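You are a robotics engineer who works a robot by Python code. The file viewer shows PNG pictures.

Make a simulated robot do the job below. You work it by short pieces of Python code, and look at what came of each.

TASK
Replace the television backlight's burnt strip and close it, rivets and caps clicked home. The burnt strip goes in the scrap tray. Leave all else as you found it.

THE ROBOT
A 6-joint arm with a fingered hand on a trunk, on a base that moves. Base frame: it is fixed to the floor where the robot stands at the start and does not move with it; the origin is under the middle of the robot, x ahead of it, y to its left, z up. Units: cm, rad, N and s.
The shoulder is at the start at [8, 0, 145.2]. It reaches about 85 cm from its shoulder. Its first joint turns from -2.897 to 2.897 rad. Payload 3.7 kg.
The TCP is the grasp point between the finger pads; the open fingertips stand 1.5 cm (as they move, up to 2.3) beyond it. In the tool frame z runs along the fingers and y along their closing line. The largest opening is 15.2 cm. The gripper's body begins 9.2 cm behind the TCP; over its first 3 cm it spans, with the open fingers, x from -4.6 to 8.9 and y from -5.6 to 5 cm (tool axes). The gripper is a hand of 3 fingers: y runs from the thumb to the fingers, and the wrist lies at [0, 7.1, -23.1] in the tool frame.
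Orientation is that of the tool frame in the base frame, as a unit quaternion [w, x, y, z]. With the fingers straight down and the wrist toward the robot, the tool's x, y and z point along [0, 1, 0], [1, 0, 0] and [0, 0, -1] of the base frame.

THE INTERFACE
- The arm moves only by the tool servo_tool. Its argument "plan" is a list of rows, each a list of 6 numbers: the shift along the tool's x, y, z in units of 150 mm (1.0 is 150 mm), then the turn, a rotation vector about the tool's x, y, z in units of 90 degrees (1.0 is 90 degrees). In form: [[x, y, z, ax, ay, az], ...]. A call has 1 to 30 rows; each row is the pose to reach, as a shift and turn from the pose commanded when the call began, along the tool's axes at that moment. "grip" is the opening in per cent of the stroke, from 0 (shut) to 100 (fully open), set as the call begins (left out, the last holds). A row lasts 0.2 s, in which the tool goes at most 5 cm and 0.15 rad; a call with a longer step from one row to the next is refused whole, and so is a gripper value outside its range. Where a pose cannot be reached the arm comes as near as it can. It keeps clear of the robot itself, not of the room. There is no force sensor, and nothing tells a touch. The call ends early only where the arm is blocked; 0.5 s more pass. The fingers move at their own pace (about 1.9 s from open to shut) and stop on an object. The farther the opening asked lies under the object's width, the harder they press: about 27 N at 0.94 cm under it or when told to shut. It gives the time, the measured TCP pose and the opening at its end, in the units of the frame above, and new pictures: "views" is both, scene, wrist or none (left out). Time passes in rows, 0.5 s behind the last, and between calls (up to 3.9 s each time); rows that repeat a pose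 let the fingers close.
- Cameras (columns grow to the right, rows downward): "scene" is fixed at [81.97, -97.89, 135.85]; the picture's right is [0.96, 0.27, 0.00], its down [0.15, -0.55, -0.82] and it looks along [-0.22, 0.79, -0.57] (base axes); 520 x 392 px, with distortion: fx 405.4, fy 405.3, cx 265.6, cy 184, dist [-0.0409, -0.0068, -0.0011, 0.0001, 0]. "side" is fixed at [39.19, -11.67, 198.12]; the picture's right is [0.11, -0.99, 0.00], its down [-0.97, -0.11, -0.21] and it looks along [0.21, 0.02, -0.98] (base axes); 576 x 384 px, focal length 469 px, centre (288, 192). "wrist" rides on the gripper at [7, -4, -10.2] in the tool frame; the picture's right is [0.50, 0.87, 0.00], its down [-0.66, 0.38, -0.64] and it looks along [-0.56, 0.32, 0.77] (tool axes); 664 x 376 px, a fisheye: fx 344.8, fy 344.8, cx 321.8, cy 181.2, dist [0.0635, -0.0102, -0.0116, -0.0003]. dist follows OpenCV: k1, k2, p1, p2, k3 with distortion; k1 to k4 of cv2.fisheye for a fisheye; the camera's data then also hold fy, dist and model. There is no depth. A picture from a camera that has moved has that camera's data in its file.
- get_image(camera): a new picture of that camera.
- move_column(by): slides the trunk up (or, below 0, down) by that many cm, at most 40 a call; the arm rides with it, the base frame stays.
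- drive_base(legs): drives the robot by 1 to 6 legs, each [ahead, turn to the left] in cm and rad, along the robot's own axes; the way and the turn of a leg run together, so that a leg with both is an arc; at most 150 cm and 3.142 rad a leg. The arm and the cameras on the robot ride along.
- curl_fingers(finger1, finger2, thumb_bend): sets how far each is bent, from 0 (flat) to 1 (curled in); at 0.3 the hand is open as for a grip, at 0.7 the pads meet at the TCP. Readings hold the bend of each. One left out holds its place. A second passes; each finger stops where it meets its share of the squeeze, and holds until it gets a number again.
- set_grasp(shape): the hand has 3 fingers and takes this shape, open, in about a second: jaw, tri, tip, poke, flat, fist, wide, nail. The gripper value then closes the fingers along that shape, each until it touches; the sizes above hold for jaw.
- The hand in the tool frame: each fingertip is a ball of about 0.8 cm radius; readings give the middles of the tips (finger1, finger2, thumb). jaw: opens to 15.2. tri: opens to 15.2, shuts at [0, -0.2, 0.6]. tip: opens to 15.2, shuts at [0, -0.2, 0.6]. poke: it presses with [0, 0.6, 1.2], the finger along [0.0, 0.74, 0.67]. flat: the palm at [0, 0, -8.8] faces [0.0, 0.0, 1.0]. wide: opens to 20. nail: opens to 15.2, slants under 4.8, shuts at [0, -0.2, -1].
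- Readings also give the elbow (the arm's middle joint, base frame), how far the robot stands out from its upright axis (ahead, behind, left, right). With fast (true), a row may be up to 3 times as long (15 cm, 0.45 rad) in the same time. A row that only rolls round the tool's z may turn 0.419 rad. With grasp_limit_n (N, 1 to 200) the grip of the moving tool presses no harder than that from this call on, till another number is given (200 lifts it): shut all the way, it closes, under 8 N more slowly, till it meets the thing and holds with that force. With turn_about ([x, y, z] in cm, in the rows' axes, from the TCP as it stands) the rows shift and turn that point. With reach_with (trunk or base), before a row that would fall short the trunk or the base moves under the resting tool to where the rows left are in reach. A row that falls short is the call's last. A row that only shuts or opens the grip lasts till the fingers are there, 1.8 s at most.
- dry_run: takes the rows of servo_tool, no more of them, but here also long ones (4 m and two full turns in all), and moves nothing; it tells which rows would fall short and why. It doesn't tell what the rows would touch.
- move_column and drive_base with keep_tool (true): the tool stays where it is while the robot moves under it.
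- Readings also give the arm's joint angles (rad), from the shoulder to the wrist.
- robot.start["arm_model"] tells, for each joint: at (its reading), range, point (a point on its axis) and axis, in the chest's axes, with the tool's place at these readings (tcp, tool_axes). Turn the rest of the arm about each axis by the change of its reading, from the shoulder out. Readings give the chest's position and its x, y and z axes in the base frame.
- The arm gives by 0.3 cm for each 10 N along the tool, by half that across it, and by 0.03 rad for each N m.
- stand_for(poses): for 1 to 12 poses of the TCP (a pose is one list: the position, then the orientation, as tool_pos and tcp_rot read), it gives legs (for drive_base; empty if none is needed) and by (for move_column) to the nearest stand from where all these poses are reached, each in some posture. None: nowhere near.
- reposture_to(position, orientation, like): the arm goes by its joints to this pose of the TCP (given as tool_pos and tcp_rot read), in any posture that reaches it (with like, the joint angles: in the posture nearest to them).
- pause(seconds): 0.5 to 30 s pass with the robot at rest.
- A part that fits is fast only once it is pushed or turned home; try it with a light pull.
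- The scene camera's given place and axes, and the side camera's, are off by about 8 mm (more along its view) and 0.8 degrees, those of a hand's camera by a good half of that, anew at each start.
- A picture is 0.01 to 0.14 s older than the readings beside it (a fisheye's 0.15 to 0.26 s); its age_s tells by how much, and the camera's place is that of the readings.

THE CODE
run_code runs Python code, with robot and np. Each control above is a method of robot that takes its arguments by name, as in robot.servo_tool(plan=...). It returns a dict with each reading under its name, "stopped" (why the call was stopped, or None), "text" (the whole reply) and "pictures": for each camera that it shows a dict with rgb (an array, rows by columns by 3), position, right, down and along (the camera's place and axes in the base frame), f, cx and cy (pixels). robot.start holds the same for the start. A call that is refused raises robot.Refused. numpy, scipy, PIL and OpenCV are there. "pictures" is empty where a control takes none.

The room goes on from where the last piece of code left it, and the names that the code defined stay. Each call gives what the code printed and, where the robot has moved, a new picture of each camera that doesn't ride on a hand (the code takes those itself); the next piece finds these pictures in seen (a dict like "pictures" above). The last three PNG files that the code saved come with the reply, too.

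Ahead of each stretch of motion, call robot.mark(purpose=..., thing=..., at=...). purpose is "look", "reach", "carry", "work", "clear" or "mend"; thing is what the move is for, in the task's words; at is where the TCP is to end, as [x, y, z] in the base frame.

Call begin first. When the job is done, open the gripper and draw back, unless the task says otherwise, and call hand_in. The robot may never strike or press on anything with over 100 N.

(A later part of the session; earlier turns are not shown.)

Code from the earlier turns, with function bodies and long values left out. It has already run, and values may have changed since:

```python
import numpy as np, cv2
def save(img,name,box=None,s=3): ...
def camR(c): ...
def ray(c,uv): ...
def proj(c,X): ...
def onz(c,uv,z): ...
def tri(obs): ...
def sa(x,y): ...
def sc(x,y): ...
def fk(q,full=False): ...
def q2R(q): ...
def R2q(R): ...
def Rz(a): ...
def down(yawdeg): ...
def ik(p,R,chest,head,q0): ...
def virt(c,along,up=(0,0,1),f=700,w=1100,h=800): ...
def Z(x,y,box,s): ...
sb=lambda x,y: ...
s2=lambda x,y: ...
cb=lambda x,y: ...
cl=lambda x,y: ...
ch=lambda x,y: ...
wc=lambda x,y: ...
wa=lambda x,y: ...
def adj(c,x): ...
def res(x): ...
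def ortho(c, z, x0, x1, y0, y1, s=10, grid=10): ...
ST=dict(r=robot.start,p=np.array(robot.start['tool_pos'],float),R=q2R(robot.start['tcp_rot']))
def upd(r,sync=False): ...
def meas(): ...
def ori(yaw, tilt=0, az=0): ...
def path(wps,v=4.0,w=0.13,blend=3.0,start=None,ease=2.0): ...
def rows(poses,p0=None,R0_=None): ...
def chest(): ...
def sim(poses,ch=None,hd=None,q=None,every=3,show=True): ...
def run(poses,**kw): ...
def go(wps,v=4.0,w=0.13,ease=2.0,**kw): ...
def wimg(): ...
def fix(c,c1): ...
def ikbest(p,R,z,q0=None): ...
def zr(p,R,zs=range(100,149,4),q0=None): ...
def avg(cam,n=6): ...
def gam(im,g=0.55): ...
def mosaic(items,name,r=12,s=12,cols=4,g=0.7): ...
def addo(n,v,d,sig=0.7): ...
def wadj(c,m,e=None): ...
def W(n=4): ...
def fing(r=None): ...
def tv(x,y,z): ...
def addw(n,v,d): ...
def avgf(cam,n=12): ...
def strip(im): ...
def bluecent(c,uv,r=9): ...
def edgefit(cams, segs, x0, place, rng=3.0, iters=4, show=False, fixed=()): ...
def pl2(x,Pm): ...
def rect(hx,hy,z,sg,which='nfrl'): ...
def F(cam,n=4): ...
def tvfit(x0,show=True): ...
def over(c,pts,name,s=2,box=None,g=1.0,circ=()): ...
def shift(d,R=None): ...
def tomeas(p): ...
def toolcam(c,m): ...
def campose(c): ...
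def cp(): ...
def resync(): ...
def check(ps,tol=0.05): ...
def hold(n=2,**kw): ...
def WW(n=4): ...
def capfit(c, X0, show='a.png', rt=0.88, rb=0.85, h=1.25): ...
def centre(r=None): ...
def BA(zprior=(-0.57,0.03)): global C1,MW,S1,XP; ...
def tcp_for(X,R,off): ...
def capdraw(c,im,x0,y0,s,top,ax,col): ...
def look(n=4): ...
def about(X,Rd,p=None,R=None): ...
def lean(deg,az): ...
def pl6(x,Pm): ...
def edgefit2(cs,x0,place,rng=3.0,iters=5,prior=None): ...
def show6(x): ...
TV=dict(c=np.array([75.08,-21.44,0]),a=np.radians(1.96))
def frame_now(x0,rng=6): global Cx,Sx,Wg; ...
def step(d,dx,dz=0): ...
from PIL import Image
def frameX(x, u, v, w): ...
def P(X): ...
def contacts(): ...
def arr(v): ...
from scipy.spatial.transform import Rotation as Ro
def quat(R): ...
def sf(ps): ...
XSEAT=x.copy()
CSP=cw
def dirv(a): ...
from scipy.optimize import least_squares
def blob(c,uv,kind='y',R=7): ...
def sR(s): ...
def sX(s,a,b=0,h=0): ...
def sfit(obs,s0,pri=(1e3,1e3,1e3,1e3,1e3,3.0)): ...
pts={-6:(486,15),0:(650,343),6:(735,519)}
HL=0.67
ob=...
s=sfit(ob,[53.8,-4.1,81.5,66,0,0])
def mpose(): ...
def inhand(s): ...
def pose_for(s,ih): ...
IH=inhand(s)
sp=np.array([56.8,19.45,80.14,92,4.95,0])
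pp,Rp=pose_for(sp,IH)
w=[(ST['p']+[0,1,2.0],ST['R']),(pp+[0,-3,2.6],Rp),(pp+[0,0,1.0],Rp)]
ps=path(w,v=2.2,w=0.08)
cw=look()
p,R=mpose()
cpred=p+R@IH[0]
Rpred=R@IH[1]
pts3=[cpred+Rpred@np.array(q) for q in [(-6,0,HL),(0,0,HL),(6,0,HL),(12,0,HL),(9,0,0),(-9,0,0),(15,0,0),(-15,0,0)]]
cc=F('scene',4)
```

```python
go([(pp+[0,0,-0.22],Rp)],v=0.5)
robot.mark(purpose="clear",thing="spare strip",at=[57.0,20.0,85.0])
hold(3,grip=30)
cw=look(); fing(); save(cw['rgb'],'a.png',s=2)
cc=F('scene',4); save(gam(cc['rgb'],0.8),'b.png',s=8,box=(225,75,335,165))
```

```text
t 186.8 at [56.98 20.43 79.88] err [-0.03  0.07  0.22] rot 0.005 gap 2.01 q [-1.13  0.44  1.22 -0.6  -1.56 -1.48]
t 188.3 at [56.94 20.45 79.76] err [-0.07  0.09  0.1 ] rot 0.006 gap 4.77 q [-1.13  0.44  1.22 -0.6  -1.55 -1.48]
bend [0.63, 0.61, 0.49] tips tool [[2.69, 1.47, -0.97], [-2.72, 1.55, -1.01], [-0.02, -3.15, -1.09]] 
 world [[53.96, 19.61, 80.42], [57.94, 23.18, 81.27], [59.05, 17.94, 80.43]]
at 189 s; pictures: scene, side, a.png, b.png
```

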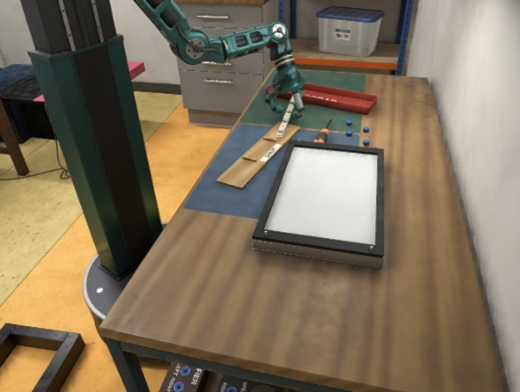

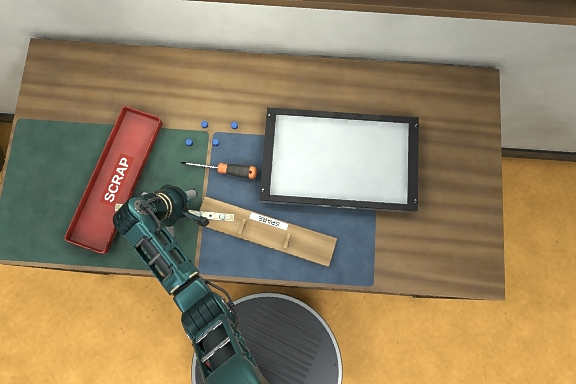

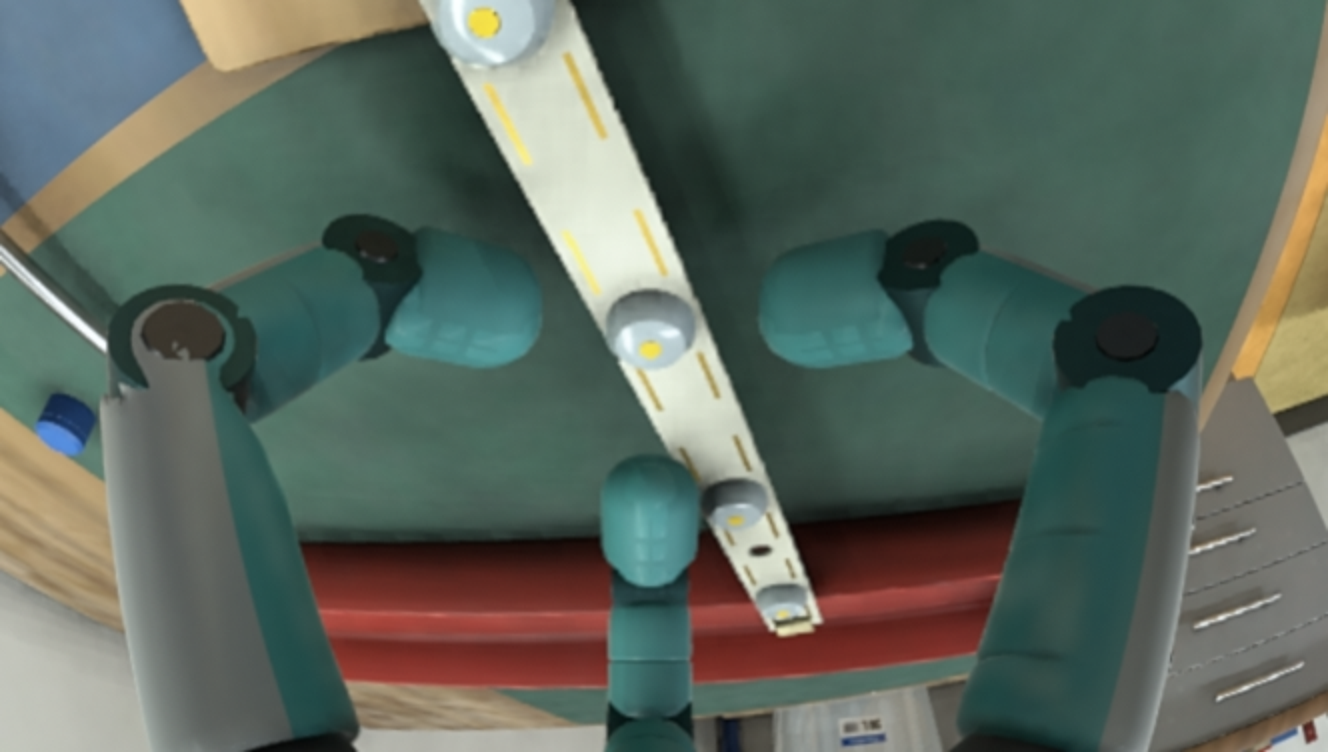

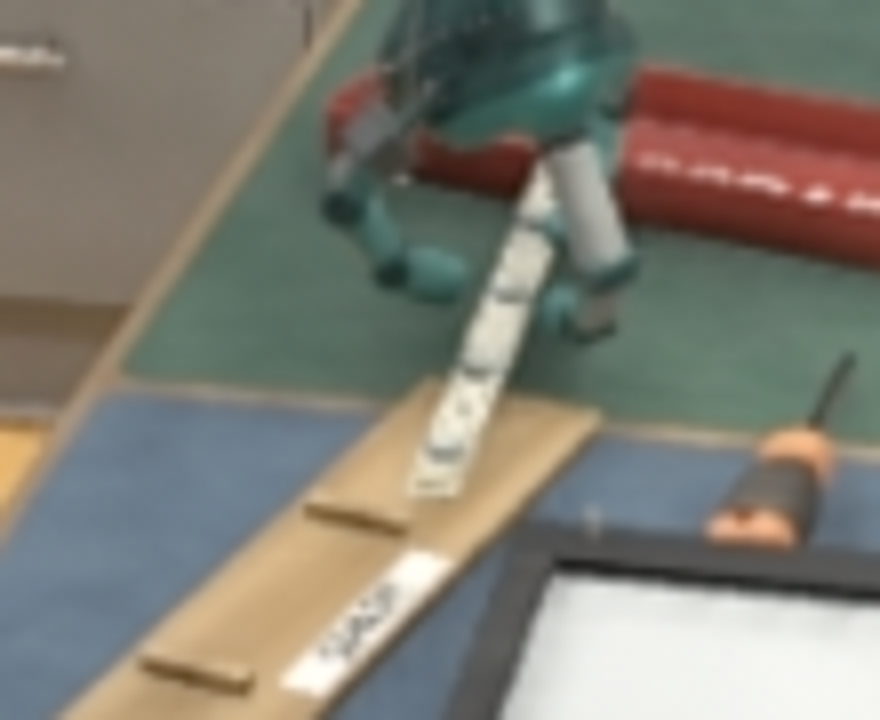

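```python
pts={-6:(484,22),0:(650,350),6:(735,521)}
ob=[(cw,blob(cw,np.array(p)/2,R=9),(a,0,HL)) for a,p in pts.items()]+[(cw,blob(cw,(380,275),'k',5),(9,0,-0.03))]
SPARK=sfit(ob,[56.8,19.45,80.14,92,4.95,0],pri=(9,9,0.1,9,0.3,0.1))
TV['c']=np.array([75.02,-21.39]); print(TV)
RD=lean(48,2)@down(2)
THB=np.array([0,-1.78,0.6])
def tvw(u,v,z): return np.array([75.02,-21.39,0])+dirv(1.97)*u+dirv(91.97)*v+[0,0,z]
def thumb_at(u,z,v=0,R=RD): return (tvw(u,v,z)-R@THB,R)
pre=thumb_at(-16.0,80.2); print(pre[0])
for u,z in ((-16,80.2),(-10.7,80),(-20,80.6),(-32,80.6),(-32,79)): zr(*thumb_at(u,z))
w0=[(ST['p']+[0,0,5],ST['R'])]
w=[(np.array([56,0,89.]),lean(20,20)@down(70)),(pre[0]+[-1,0,3.5],RD),pre]
sim(path(w,v=4,w=0.14,start=w0[0]))
```

```text
strip [56.72 19.4  80.26 91.56  4.63 -0.  ] res [ 0.2  0.2 -0.4 -0.4  0.1  0.   0.2  0.3]
{'c': array([ 75.02, -21.39]), 'a': np.float64(0.03420845333908886)}
[ 59.77 -21.91  81.92]
[ 59.77 -21.91  81.92] z 128 148 q [ 0.1   0.04  1.99  0.07 -1.91 -0.45] [ 0.1   0.08  1.17  0.07 -1.12 -0.5 ] elbow [ 25. -12.  94.]
[ 65.07 -21.73  81.72] z 124 148 q [ 0.03  0.21  1.92  0.06 -2.01 -0.38] [ 0.03  0.25  0.92  0.06 -1.04 -0.43] elbow [ 30. -14.  91.]
[ 55.78 -22.05  82.32] z 128 148 q [ 0.17 -0.05  2.12  0.08 -1.94 -0.51] [ 0.17 -0.04  1.32  0.08 -1.17 -0.57] elbow [ 22. -10.  94.]
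[ 43.78 -22.46  82.32] z 128 148 q [ 0.54 -0.33  2.36  0.12 -1.94 -0.86] [ 0.54 -0.3   1.56  0.12 -1.18 -0.95] elbow [15. -4. 95.]
[ 43.78 -22.46  80.72] z 128 148 q [ 0.54 -0.35  2.31  0.12 -1.87 -0.87] [ 0.54 -0.27  1.47  0.12 -1.12 -0.96] elbow [15. -3. 95.]
0 [57.  19.8 84.8] q [-1.11  0.42  1.43 -0.59 -1.71 -1.58] e0.00 dq0.22 el [ 33.   2. 104.] wr [ 51.  20. 108.]
3 [56.7 13.6 86.1] q [-0.88  0.21  1.79 -0.35 -1.74 -1.48] e0.00 dq0.11 el [ 29.  -4. 101.] wr [ 51.   9. 109.]
6 [56.3  6.8 87.6] q [-0.55  0.02  2.   -0.03 -1.68 -1.4 ] e0.00 dq0.12 el [ 25.  -9. 100.] wr [ 49.  -3. 108.]
9 [56.1 -0.1 88.8] q [-0.19 -0.09  2.04  0.28 -1.61 -1.36] e0.00 dq0.11 el [ 21. -10. 100.] wr [ 46. -14. 106.]
12 [56.9 -7.3 87.8] q [-0.03 -0.13  2.06  0.23 -1.65 -1.12] e0.00 dq0.09 el [ 20.  -9. 100.] wr [ 44. -17. 106.]
15 [ 57.8 -14.5  86.6] q [ 0.06 -0.1   2.04  0.15 -1.73 -0.81] e0.00 dq0.10 el [ 20. -10. 100.] wr [ 44. -20. 106.]
18 [ 58.9 -21.2  84.7] q [ 0.11 -0.02  1.93  0.07 -1.78 -0.5 ] e0.00 dq0.09 el [ 23. -11. 100.] wr [ 46. -22. 105.]
20 [ 59.8 -21.9  81.9] q [ 0.1   0.    1.81  0.06 -1.68 -0.46] e0.00 dq0.04 el [ 24. -11. 100.] wr [ 47. -22. 103.]
at 189 s; pictures: none, as the robot has not moved
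```

```python
go(w0,v=2.0)
r=robot.set_grasp(shape='jaw'); upd(r)
robot.mark(purpose="reach",thing="diffuser",at=[65.1,-21.7,81.7])
r=robot.curl_fingers(finger1=0.4,finger2=0.4,thumb_bend=0.65); upd(r); fing()
go(w,v=4,w=0.14)
cw=look(6); fing(); save(gam(cw['rgb'],0.7),'a.png',s=2)
cc=F('scene',4); save(gam(cc['rgb'],0.7),'b.png',s=7,box=(170,100,310,230))
```

```text
t 190.3 at [57.11 20.41 84.66] err [0.1  0.05 0.  ] rot 0.004 gap 4.68 q [-1.12  0.45  1.39 -0.6  -1.7  -1.58]
bend [0.4, 0.4, 0.65] tips tool [[5.62, 3.28, 0.6], [-5.73, 3.31, 0.66], [-0.02, -1.84, 0.63]] 
 world [[50.74, 19.28, 83.64], [59.16, 26.73, 85.21], [58.36, 19.2, 83.87]]
t 197.1 at [ 59.87 -21.95  81.95] err [ 0.1  -0.04  0.03] rot 0.006 gap 6.14 q [ 0.1   0.    1.8   0.06 -1.68 -0.46]
bend [0.4, 0.4, 0.65] tips tool [[5.62, 3.28, 0.6], [-5.73, 3.31, 0.66], [-0.02, -1.84, 0.63]] 
 world [[62.27, -16.22, 83.94], [62.79, -27.56, 83.97], [59.1, -22.01, 80.14]]
at 198 s; pictures: scene, side, a.png, b.png
```

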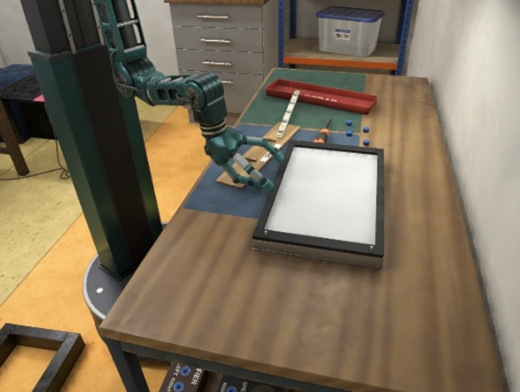

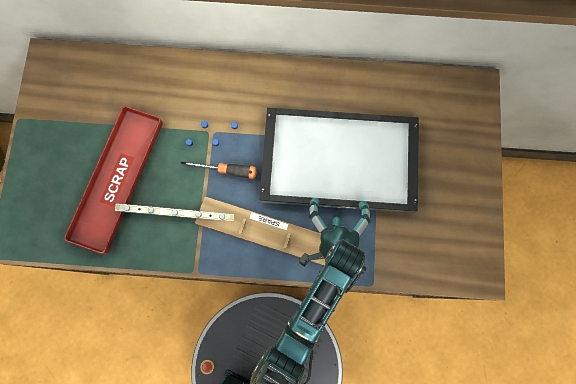

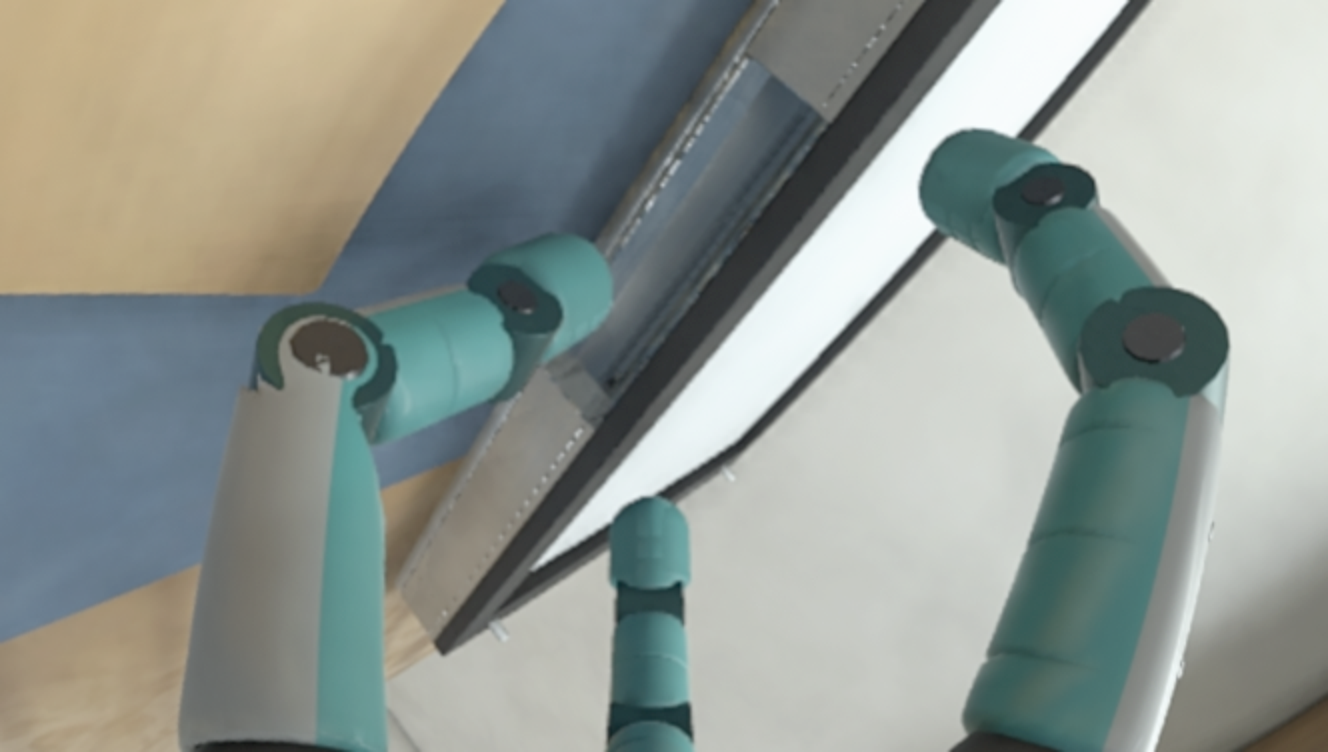

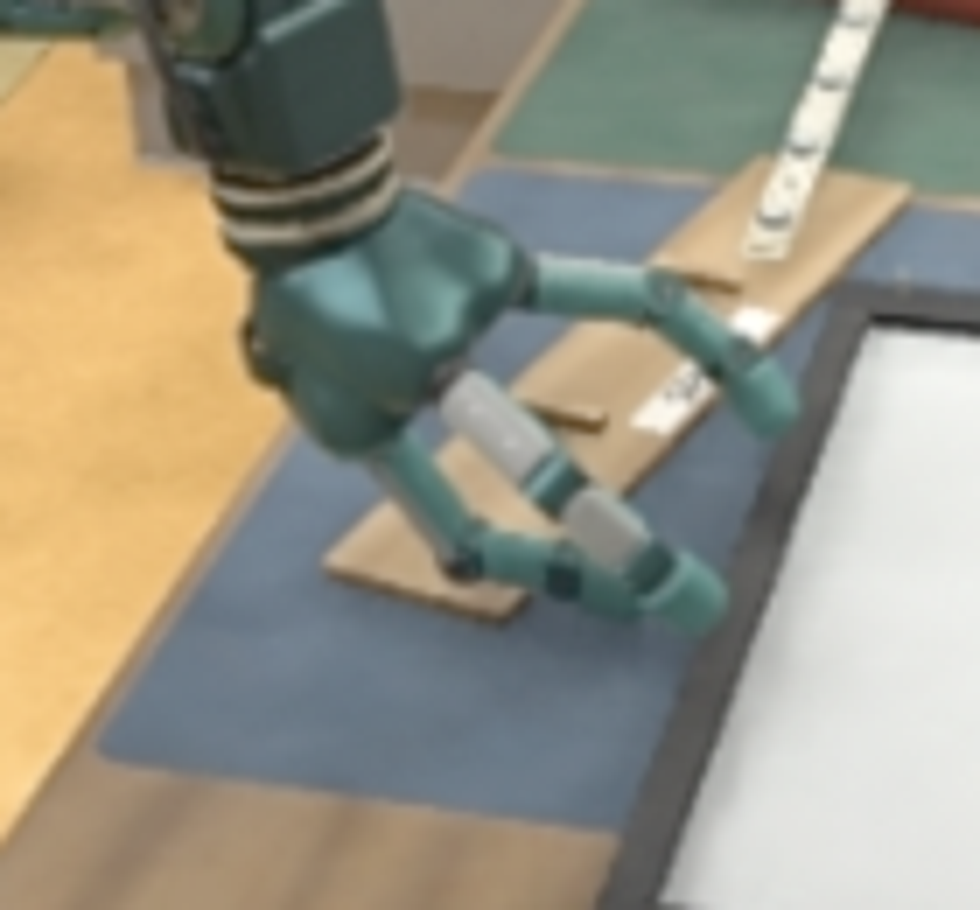

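```python
CNO=cw
v=virt(cw,tvw(-12,-0.5,80)-np.array(cw['position']),f=1500,w=1300,h=800)
print(type(v),cw['position'])
im=np.uint8(np.clip(gam(arr(v),0.55),0,255)).copy()
Image.fromarray(im).save('a.png')
pp3=[tvw(u,vv,z) for (u,z) in ((-12.5,81.87),(-12.5,81.27),(-11.7,80.97),(-12.5,78.2),(-10.9,78.2)) for vv in (-5,0,5)]
if isinstance(v,dict): over(v,pp3,'b.png',s=1,g=0.55)
```

```text
<class 'dict'> [ 48.93 -14.99  85.68]
at 198 s; pictures: a.png, b.png
```

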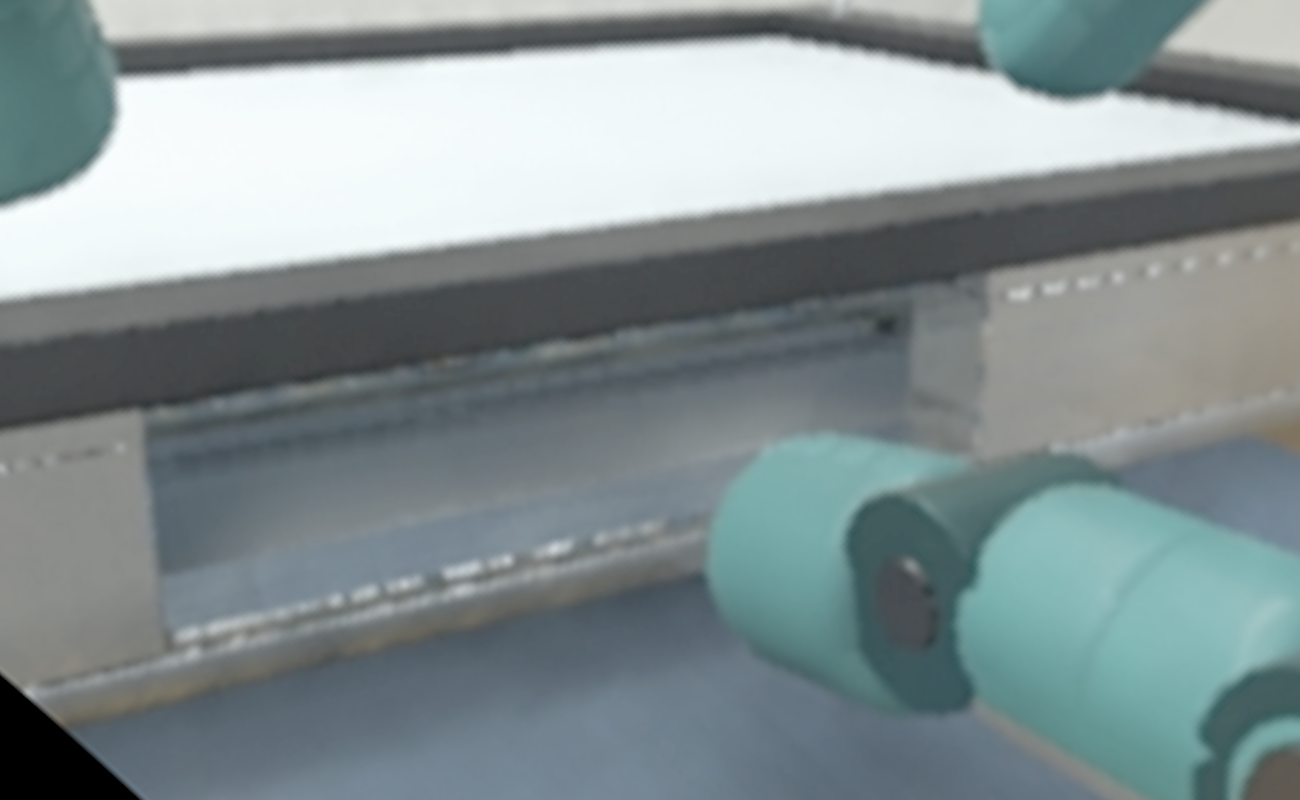

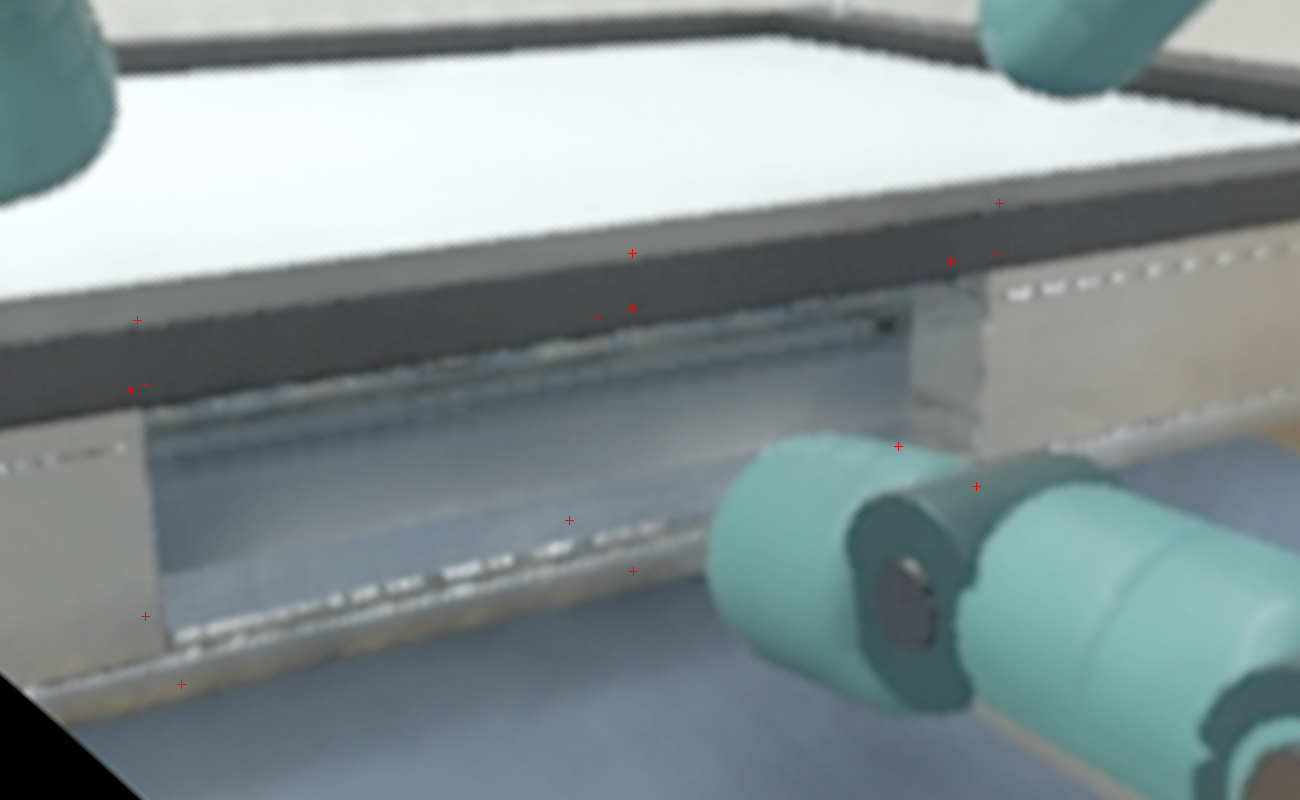

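```python
go([thumb_at(-14.3,79.75),thumb_at(-10.85,79.72)],v=1.5)
fing(); print(ST['r']['chest axes'][2])
robot.mark(purpose="work",thing="diffuser",at=[59.5,-21.9,82.4])
go([thumb_at(-10.85,80.75)],v=0.5)
fing(); print(ST['r']['chest axes'][2])
cw=look(4)
v=virt(cw,tvw(-12,-0.5,80.6)-np.array(cw['position']),f=900,w=1300,h=700)
Image.fromarray(np.uint8(np.clip(gam(arr(v),0.55),0,255))).save('c.png')
x=frame_now(XSEAT)
```

```text
t 199.0 at [ 64.79 -21.59  81.43] err [-0.13  0.15 -0.01] rot 0.006 gap 6.14 q [ 0.03  0.13  1.62  0.05 -1.63 -0.4 ]
bend [0.4, 0.4, 0.65] tips tool [[5.62, 3.28, 0.6], [-5.73, 3.31, 0.66], [-0.02, -1.84, 0.63]] 
 world [[67.2, -15.86, 83.44], [67.72, -27.2, 83.47], [64.03, -21.65, 79.64]]
[0.0001, 0.0, 1.0]
t 200.3 at [ 64.94 -21.84  82.41] err [ 0.02 -0.1  -0.06] rot 0.006 gap 5.9 q [ 0.03  0.14  1.66  0.05 -1.67 -0.4 ]
bend [0.4, 0.4, 0.66] tips tool [[5.62, 3.28, 0.6], [-5.73, 3.31, 0.66], [-0.01, -1.43, 0.53]] 
 world [[67.35, -16.11, 84.42], [67.87, -27.45, 84.45], [64.38, -21.88, 80.99]]
[0.0001, -0.0001, 1.0]
n [289, 311] med 0.14
xy [ 74.97 -21.39] z 81.98 yaw 1.93 roll -0.16 pitch 0.42
holes [[84.31, -1.87, 81.86], [85.61, -40.25, 81.96], [64.33, -2.54, 82.0], [65.62, -40.92, 82.11]]
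at 202 s; pictures: scene, side, c.png, a.png, b.png
```

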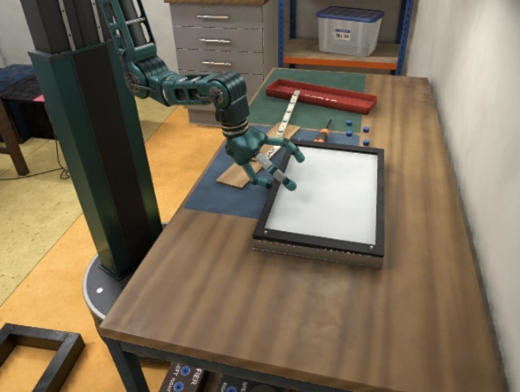

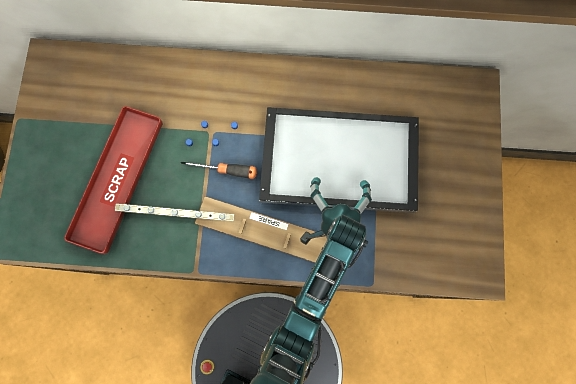

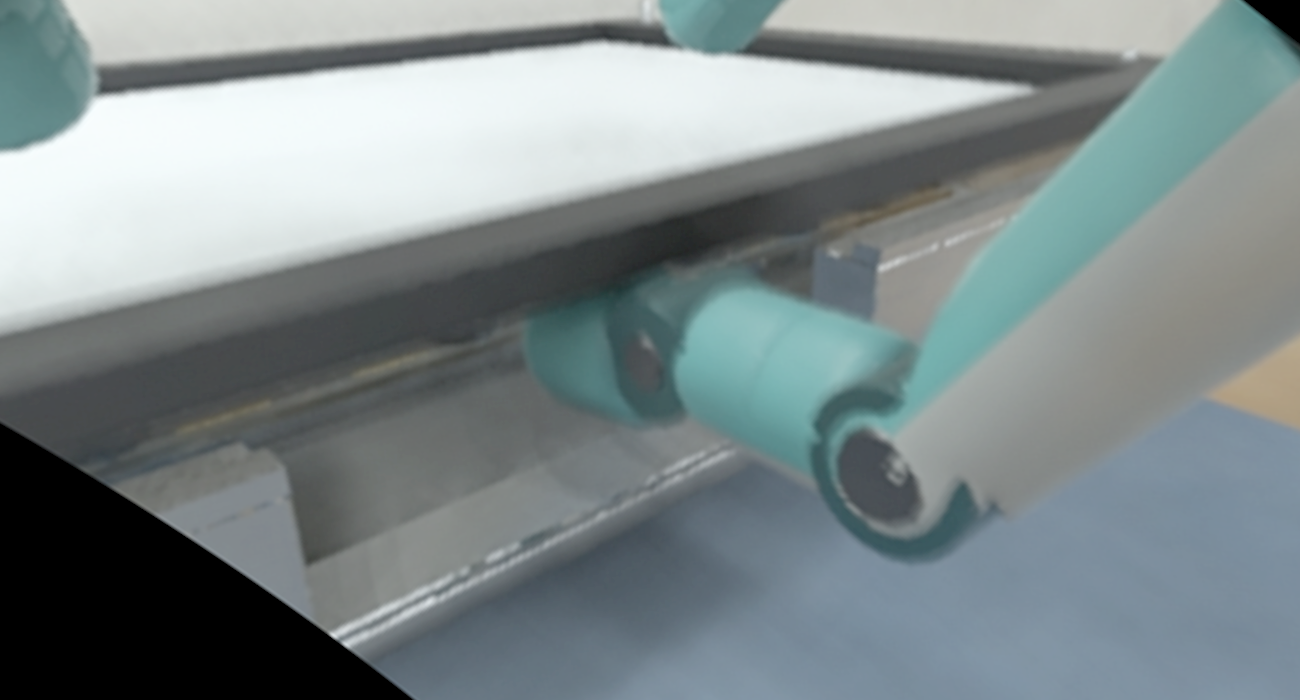

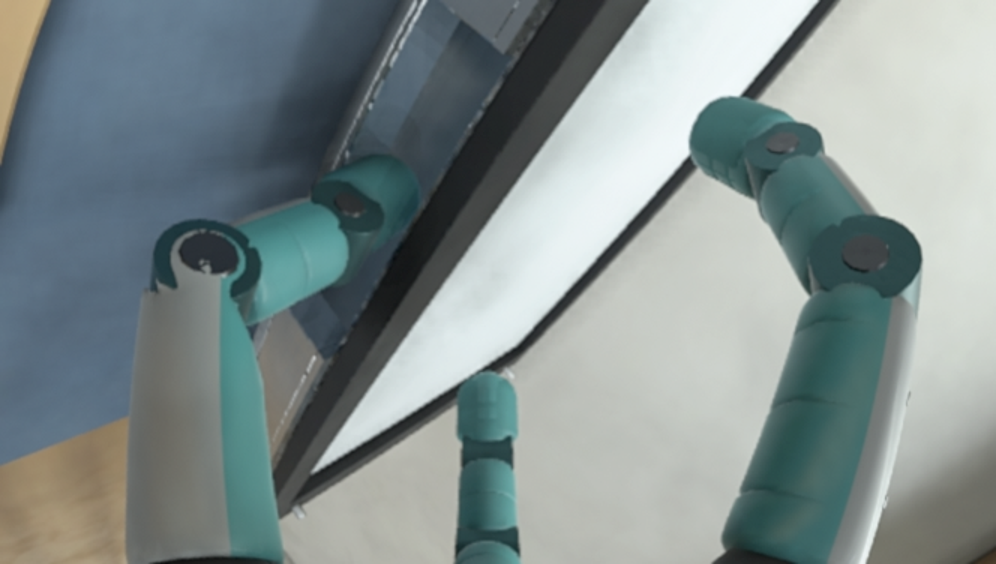

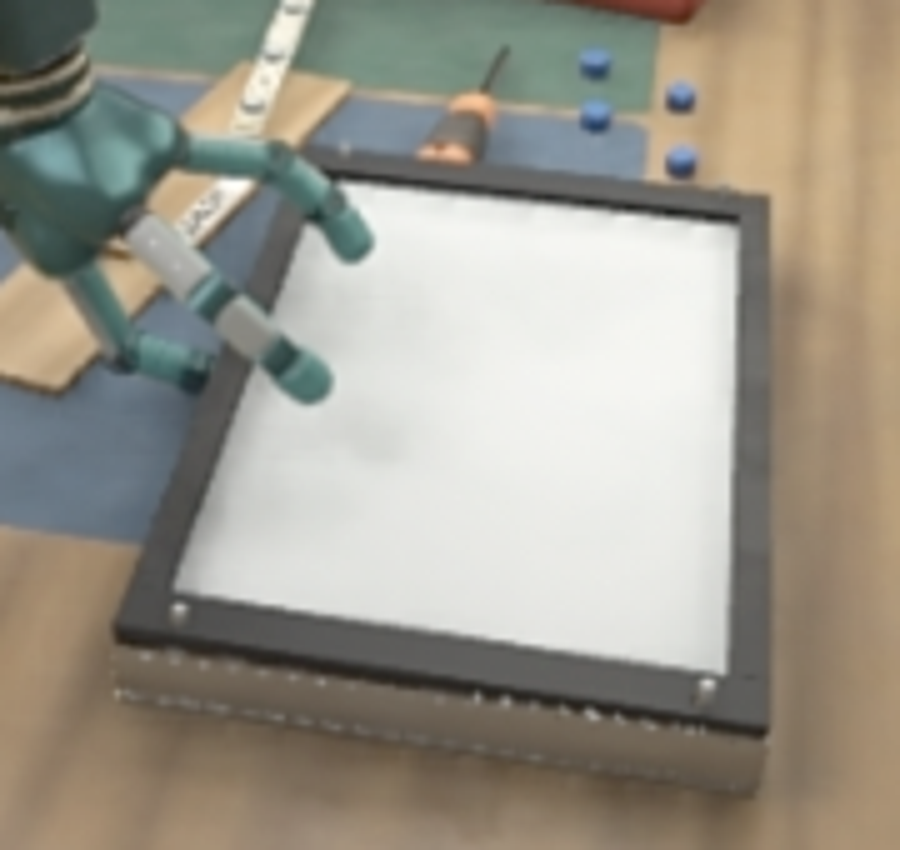

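```python
go([thumb_at(-10.85,81.1),thumb_at(-13.9,81.1)],v=0.7)
fing(); print(ST['r']['chest axes'][2])
cw=look(4)
v=virt(cw,tvw(-13,-0.5,80.8)-np.array(cw['position']),f=900,w=1300,h=700)
Image.fromarray(np.uint8(np.clip(gam(arr(v),0.55),0,255))).save('c.png')
cs=F('side',4); save(gam(cs['rgb'],0.8),'a.png',box=(245,95,435,235),s=6)
cc=F('scene',4); save(gam(cc['rgb'],0.7),'b.png',s=5,box=(200,110,400,280))
```

```text
t 204.0 at [ 61.84 -21.82  82.79] err [-0.03  0.02 -0.03] rot 0.006 gap 5.98 q [ 0.07  0.06  1.77  0.06 -1.7  -0.43]
bend [0.4, 0.4, 0.62] tips tool [[5.62, 3.28, 0.6], [-5.73, 3.31, 0.66], [0.01, -1.61, 0.06]] 
 world [[64.25, -16.09, 84.8], [64.77, -27.43, 84.83], [60.81, -21.86, 81.55]]
[0.0003, -0.0001, 1.0]
at 205 s; pictures: scene, side, c.png, a.png, b.png
```

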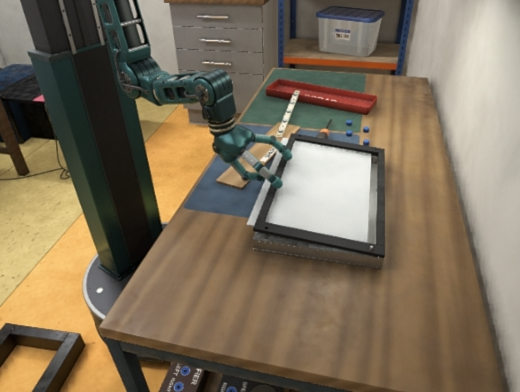

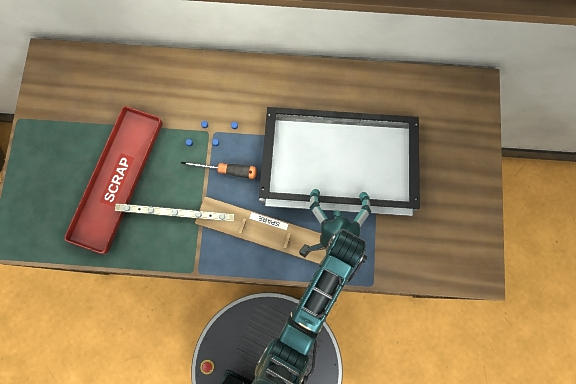

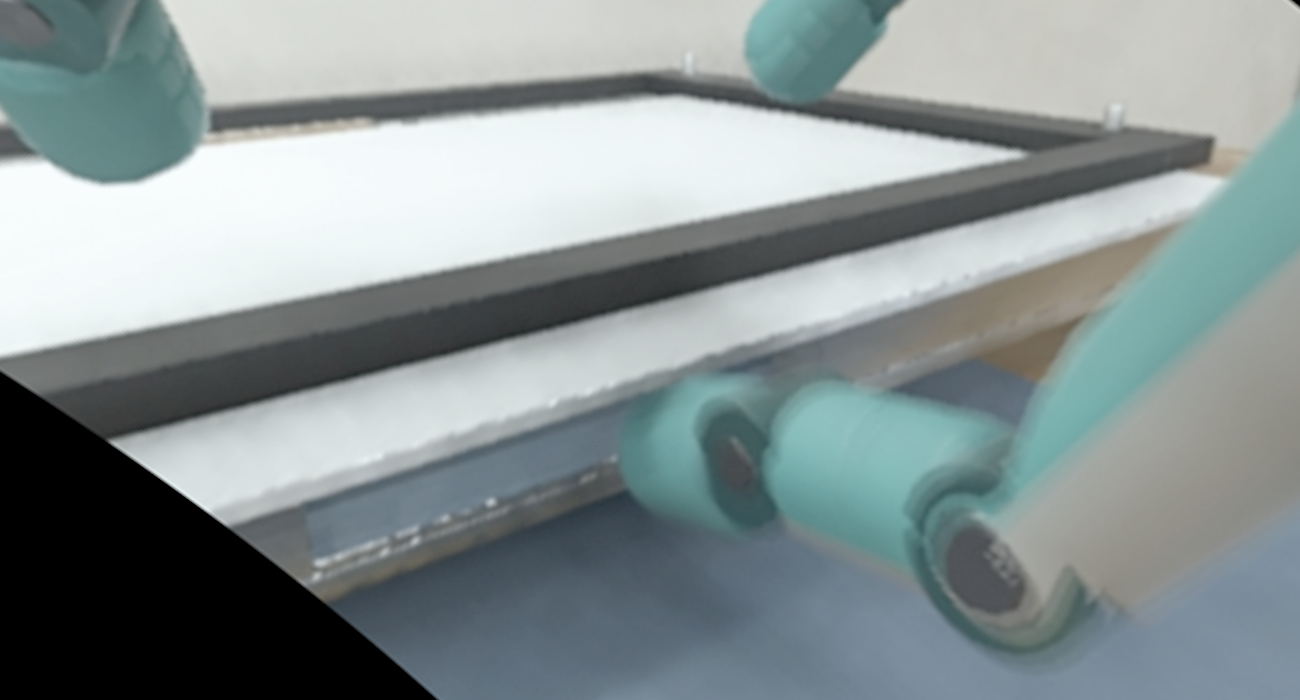

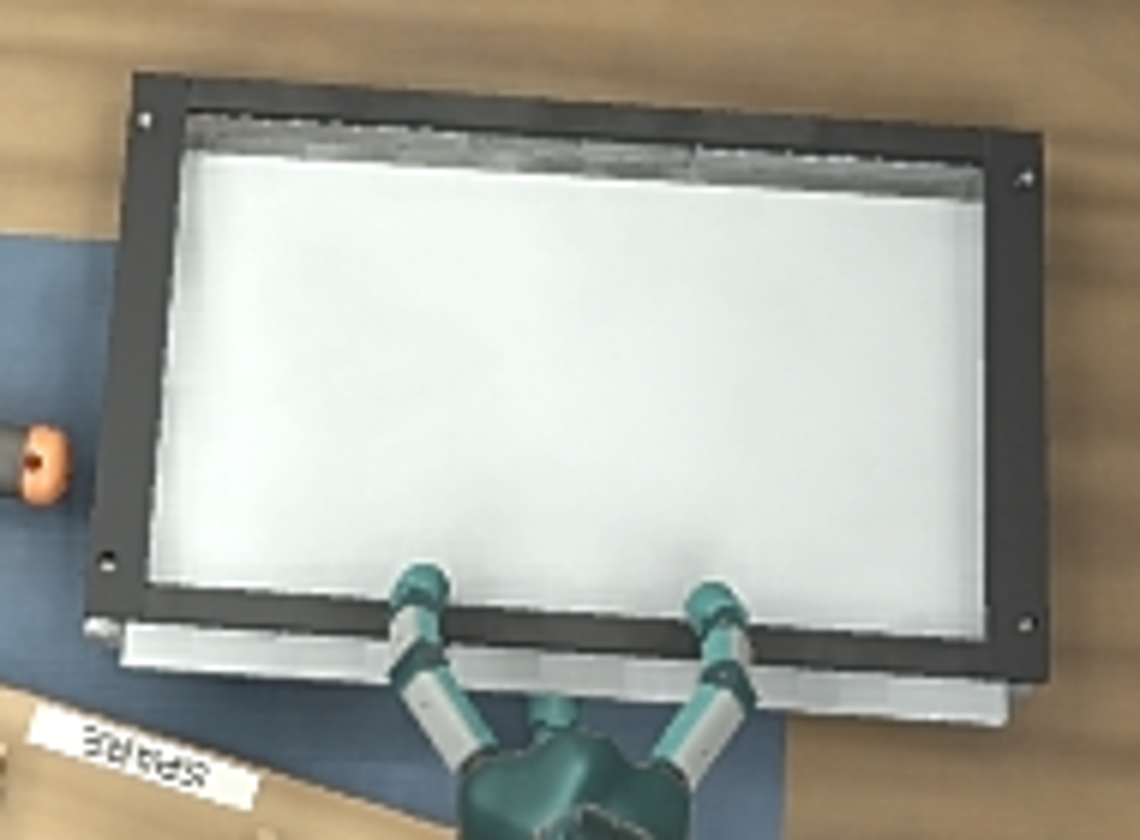

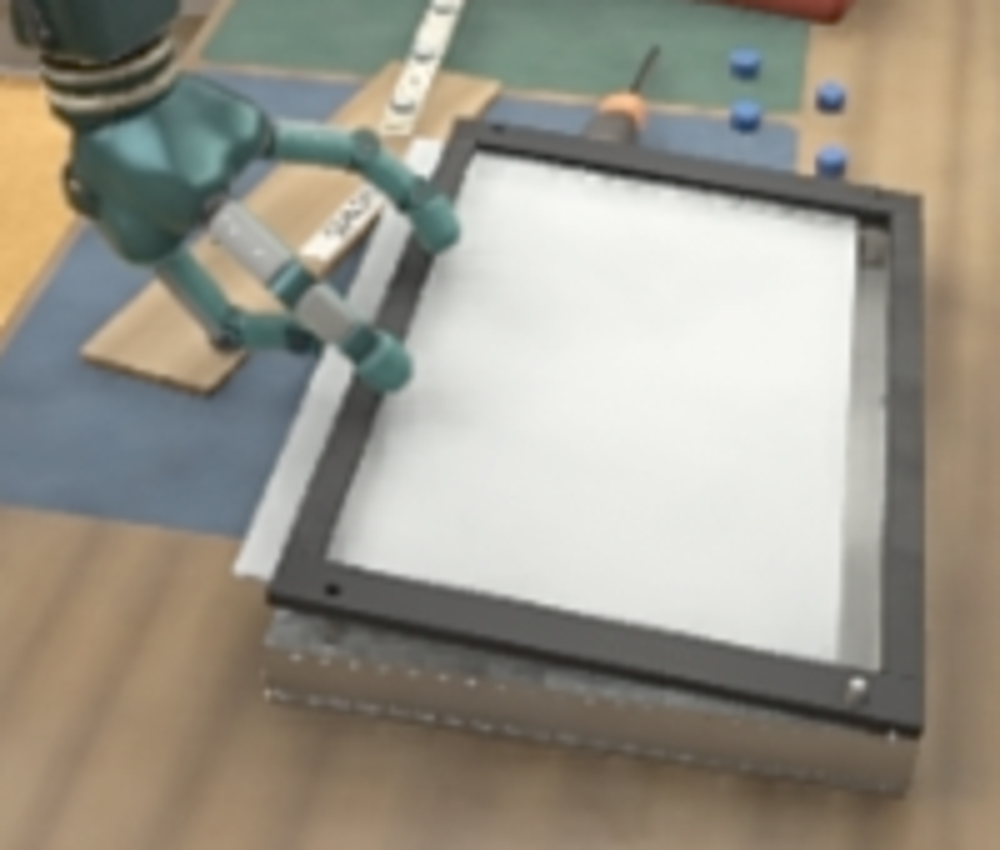

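```python
r=robot.pause(seconds=0.5); upd(r); fing()
x=frame_now(x)
cw=WW(3)
v=virt(cw,tvw(-13,-0.5,80.8)-np.array(cw['position']),f=900,w=1300,h=700)
Image.fromarray(np.uint8(np.clip(gam(arr(v),0.55),0,255))).save('c.png')
```

```text
bend [0.4, 0.4, 0.61] tips tool [[5.62, 3.28, 0.6], [-5.73, 3.31, 0.66], [-0.02, -3.45, 1.06]] 
 world [[64.19, -16.25, 84.93], [64.7, -27.59, 84.99], [60.25, -22.08, 79.66]]
n [289, 305] med 0.24
xy [ 75.11 -21.44] z 82.33 yaw 2.00 roll -0.20 pitch 2.31
holes [[84.42, -1.91, 81.86], [85.77, -40.28, 81.99], [64.45, -2.6, 82.66], [65.8, -40.98, 82.8]]
at 207 s; pictures: scene, side, a.png, b.png, c.png
```

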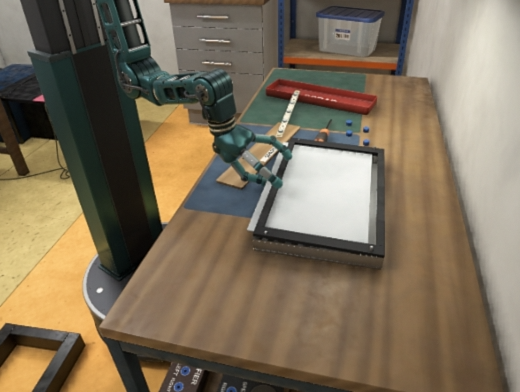

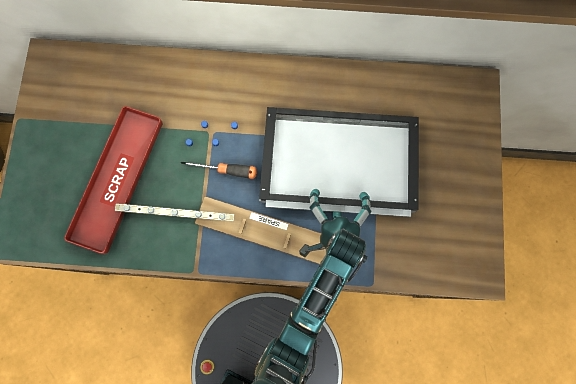

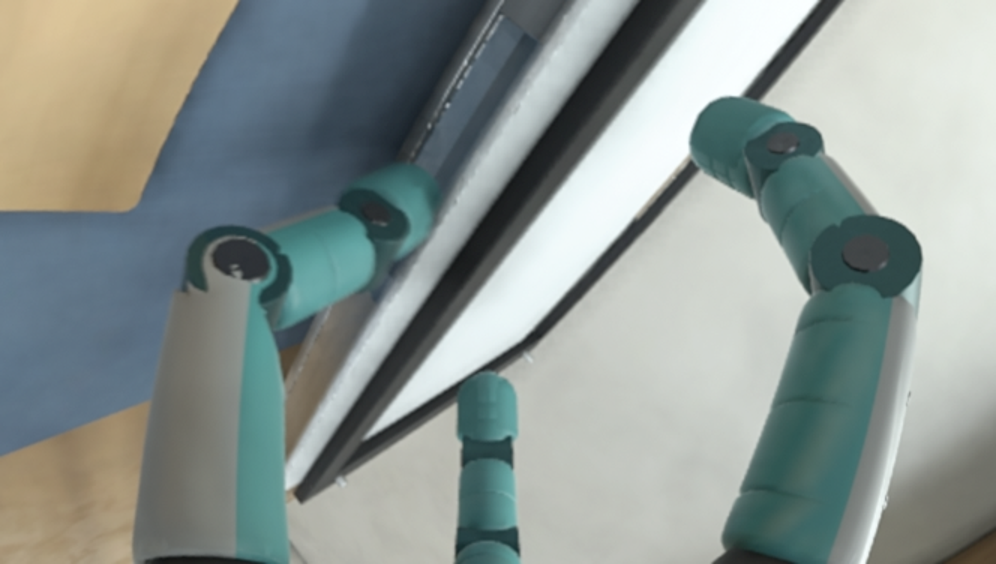

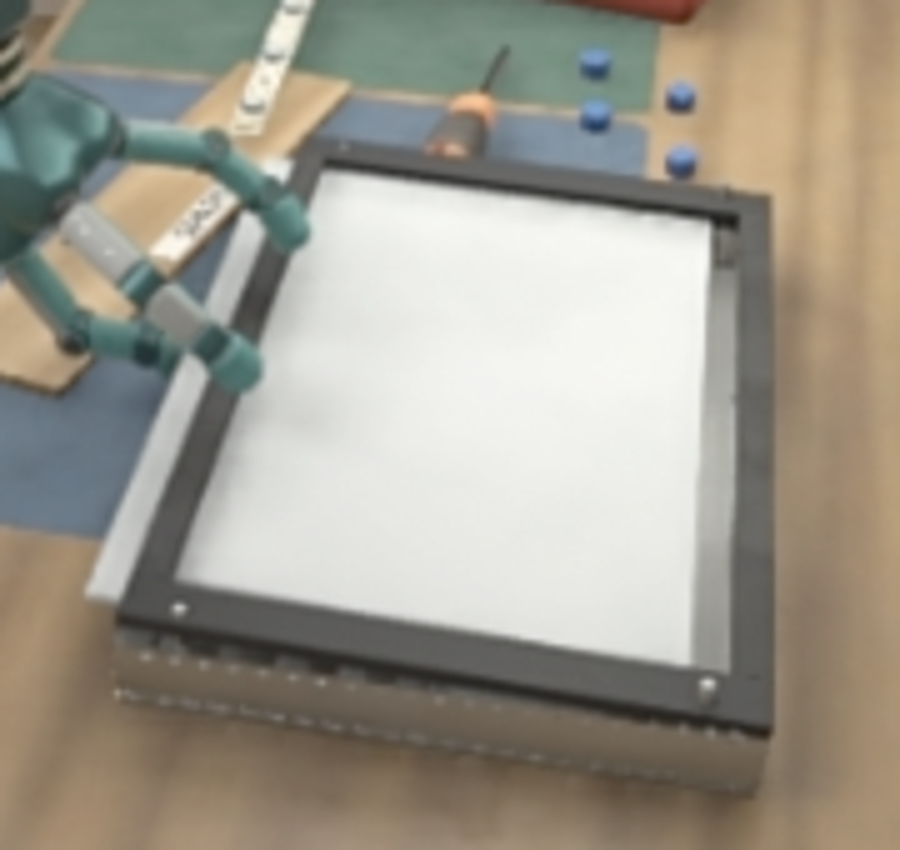

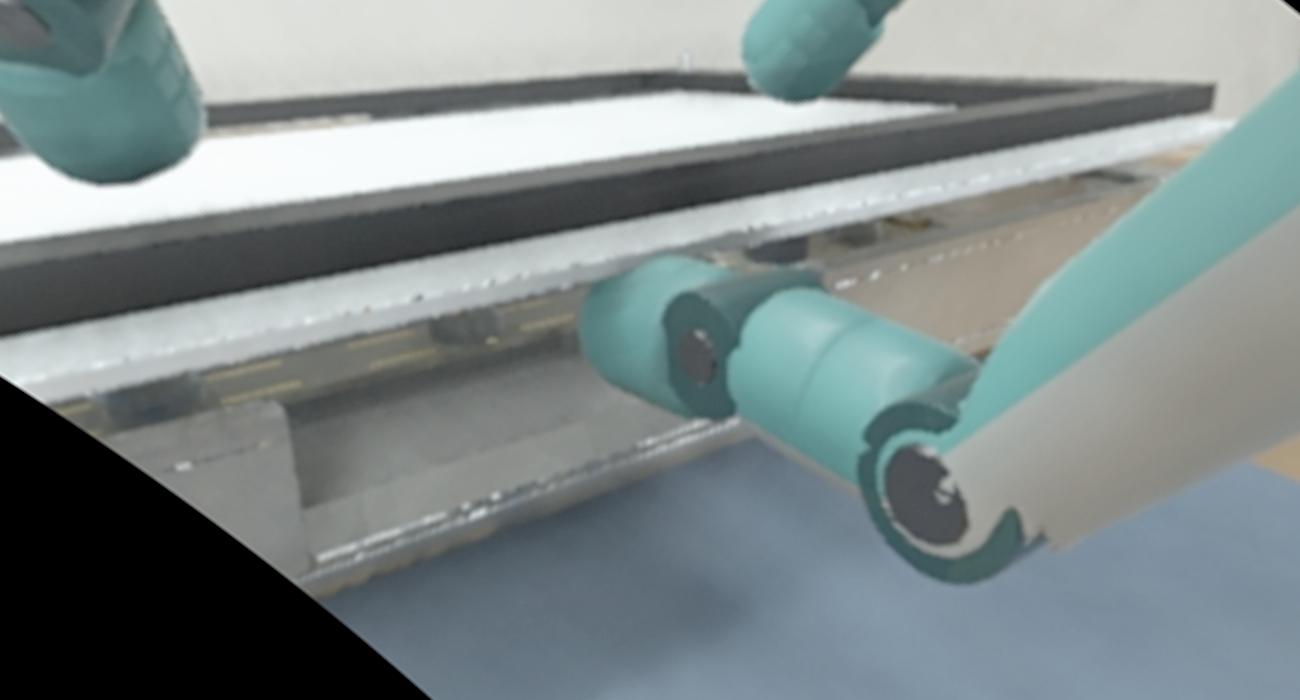

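```python
CUN=cw
robot.mark(purpose="mend",thing="diffuser",at=[61.9,-21.8,82.8])
hold(2,grip=40); fing()
r=robot.pause(seconds=0.5); upd(r); fing()
x=frame_now(x)
v=virt(CUN,tvw(-7,-4,80)-np.array(CUN['position']),f=2400,w=1400,h=600)
Image.fromarray(np.uint8(np.clip(gam(arr(v),0.5),0,255))).save('c.png')
```

```text
t 208.0 at [ 61.88 -21.82  82.86] err [0.01 0.02 0.04] rot 0.007 gap 6.06 q [ 0.07  0.06  1.77  0.06 -1.7  -0.43]
bend [0.54, 0.54, 0.54] tips tool [[3.28, 1.88, 0.65], [-3.29, 1.92, 0.57], [0.03, -3.75, 0.66]] 
 world [[63.5, -18.47, 83.8], [63.71, -25.04, 83.92], [59.86, -21.89, 79.63]]
bend [0.54, 0.54, 0.54] tips tool [[3.41, 1.92, 0.53], [-3.29, 1.92, 0.57], [-0.04, -3.96, 0.54]] 
 world [[63.44, -18.34, 83.92], [63.72, -25.04, 83.93], [59.64, -21.96, 79.57]]
n [290, 317] med 0.24
xy [ 75.03 -21.39] z 81.96 yaw 2.04 roll -0.14 pitch 0.47
holes [[84.34, -1.84, 81.83], [85.71, -40.22, 81.92], [64.36, -2.56, 81.99], [65.73, -40.93, 82.09]]
at 209 s; pictures: scene, side, a.png, b.png, c.png
```

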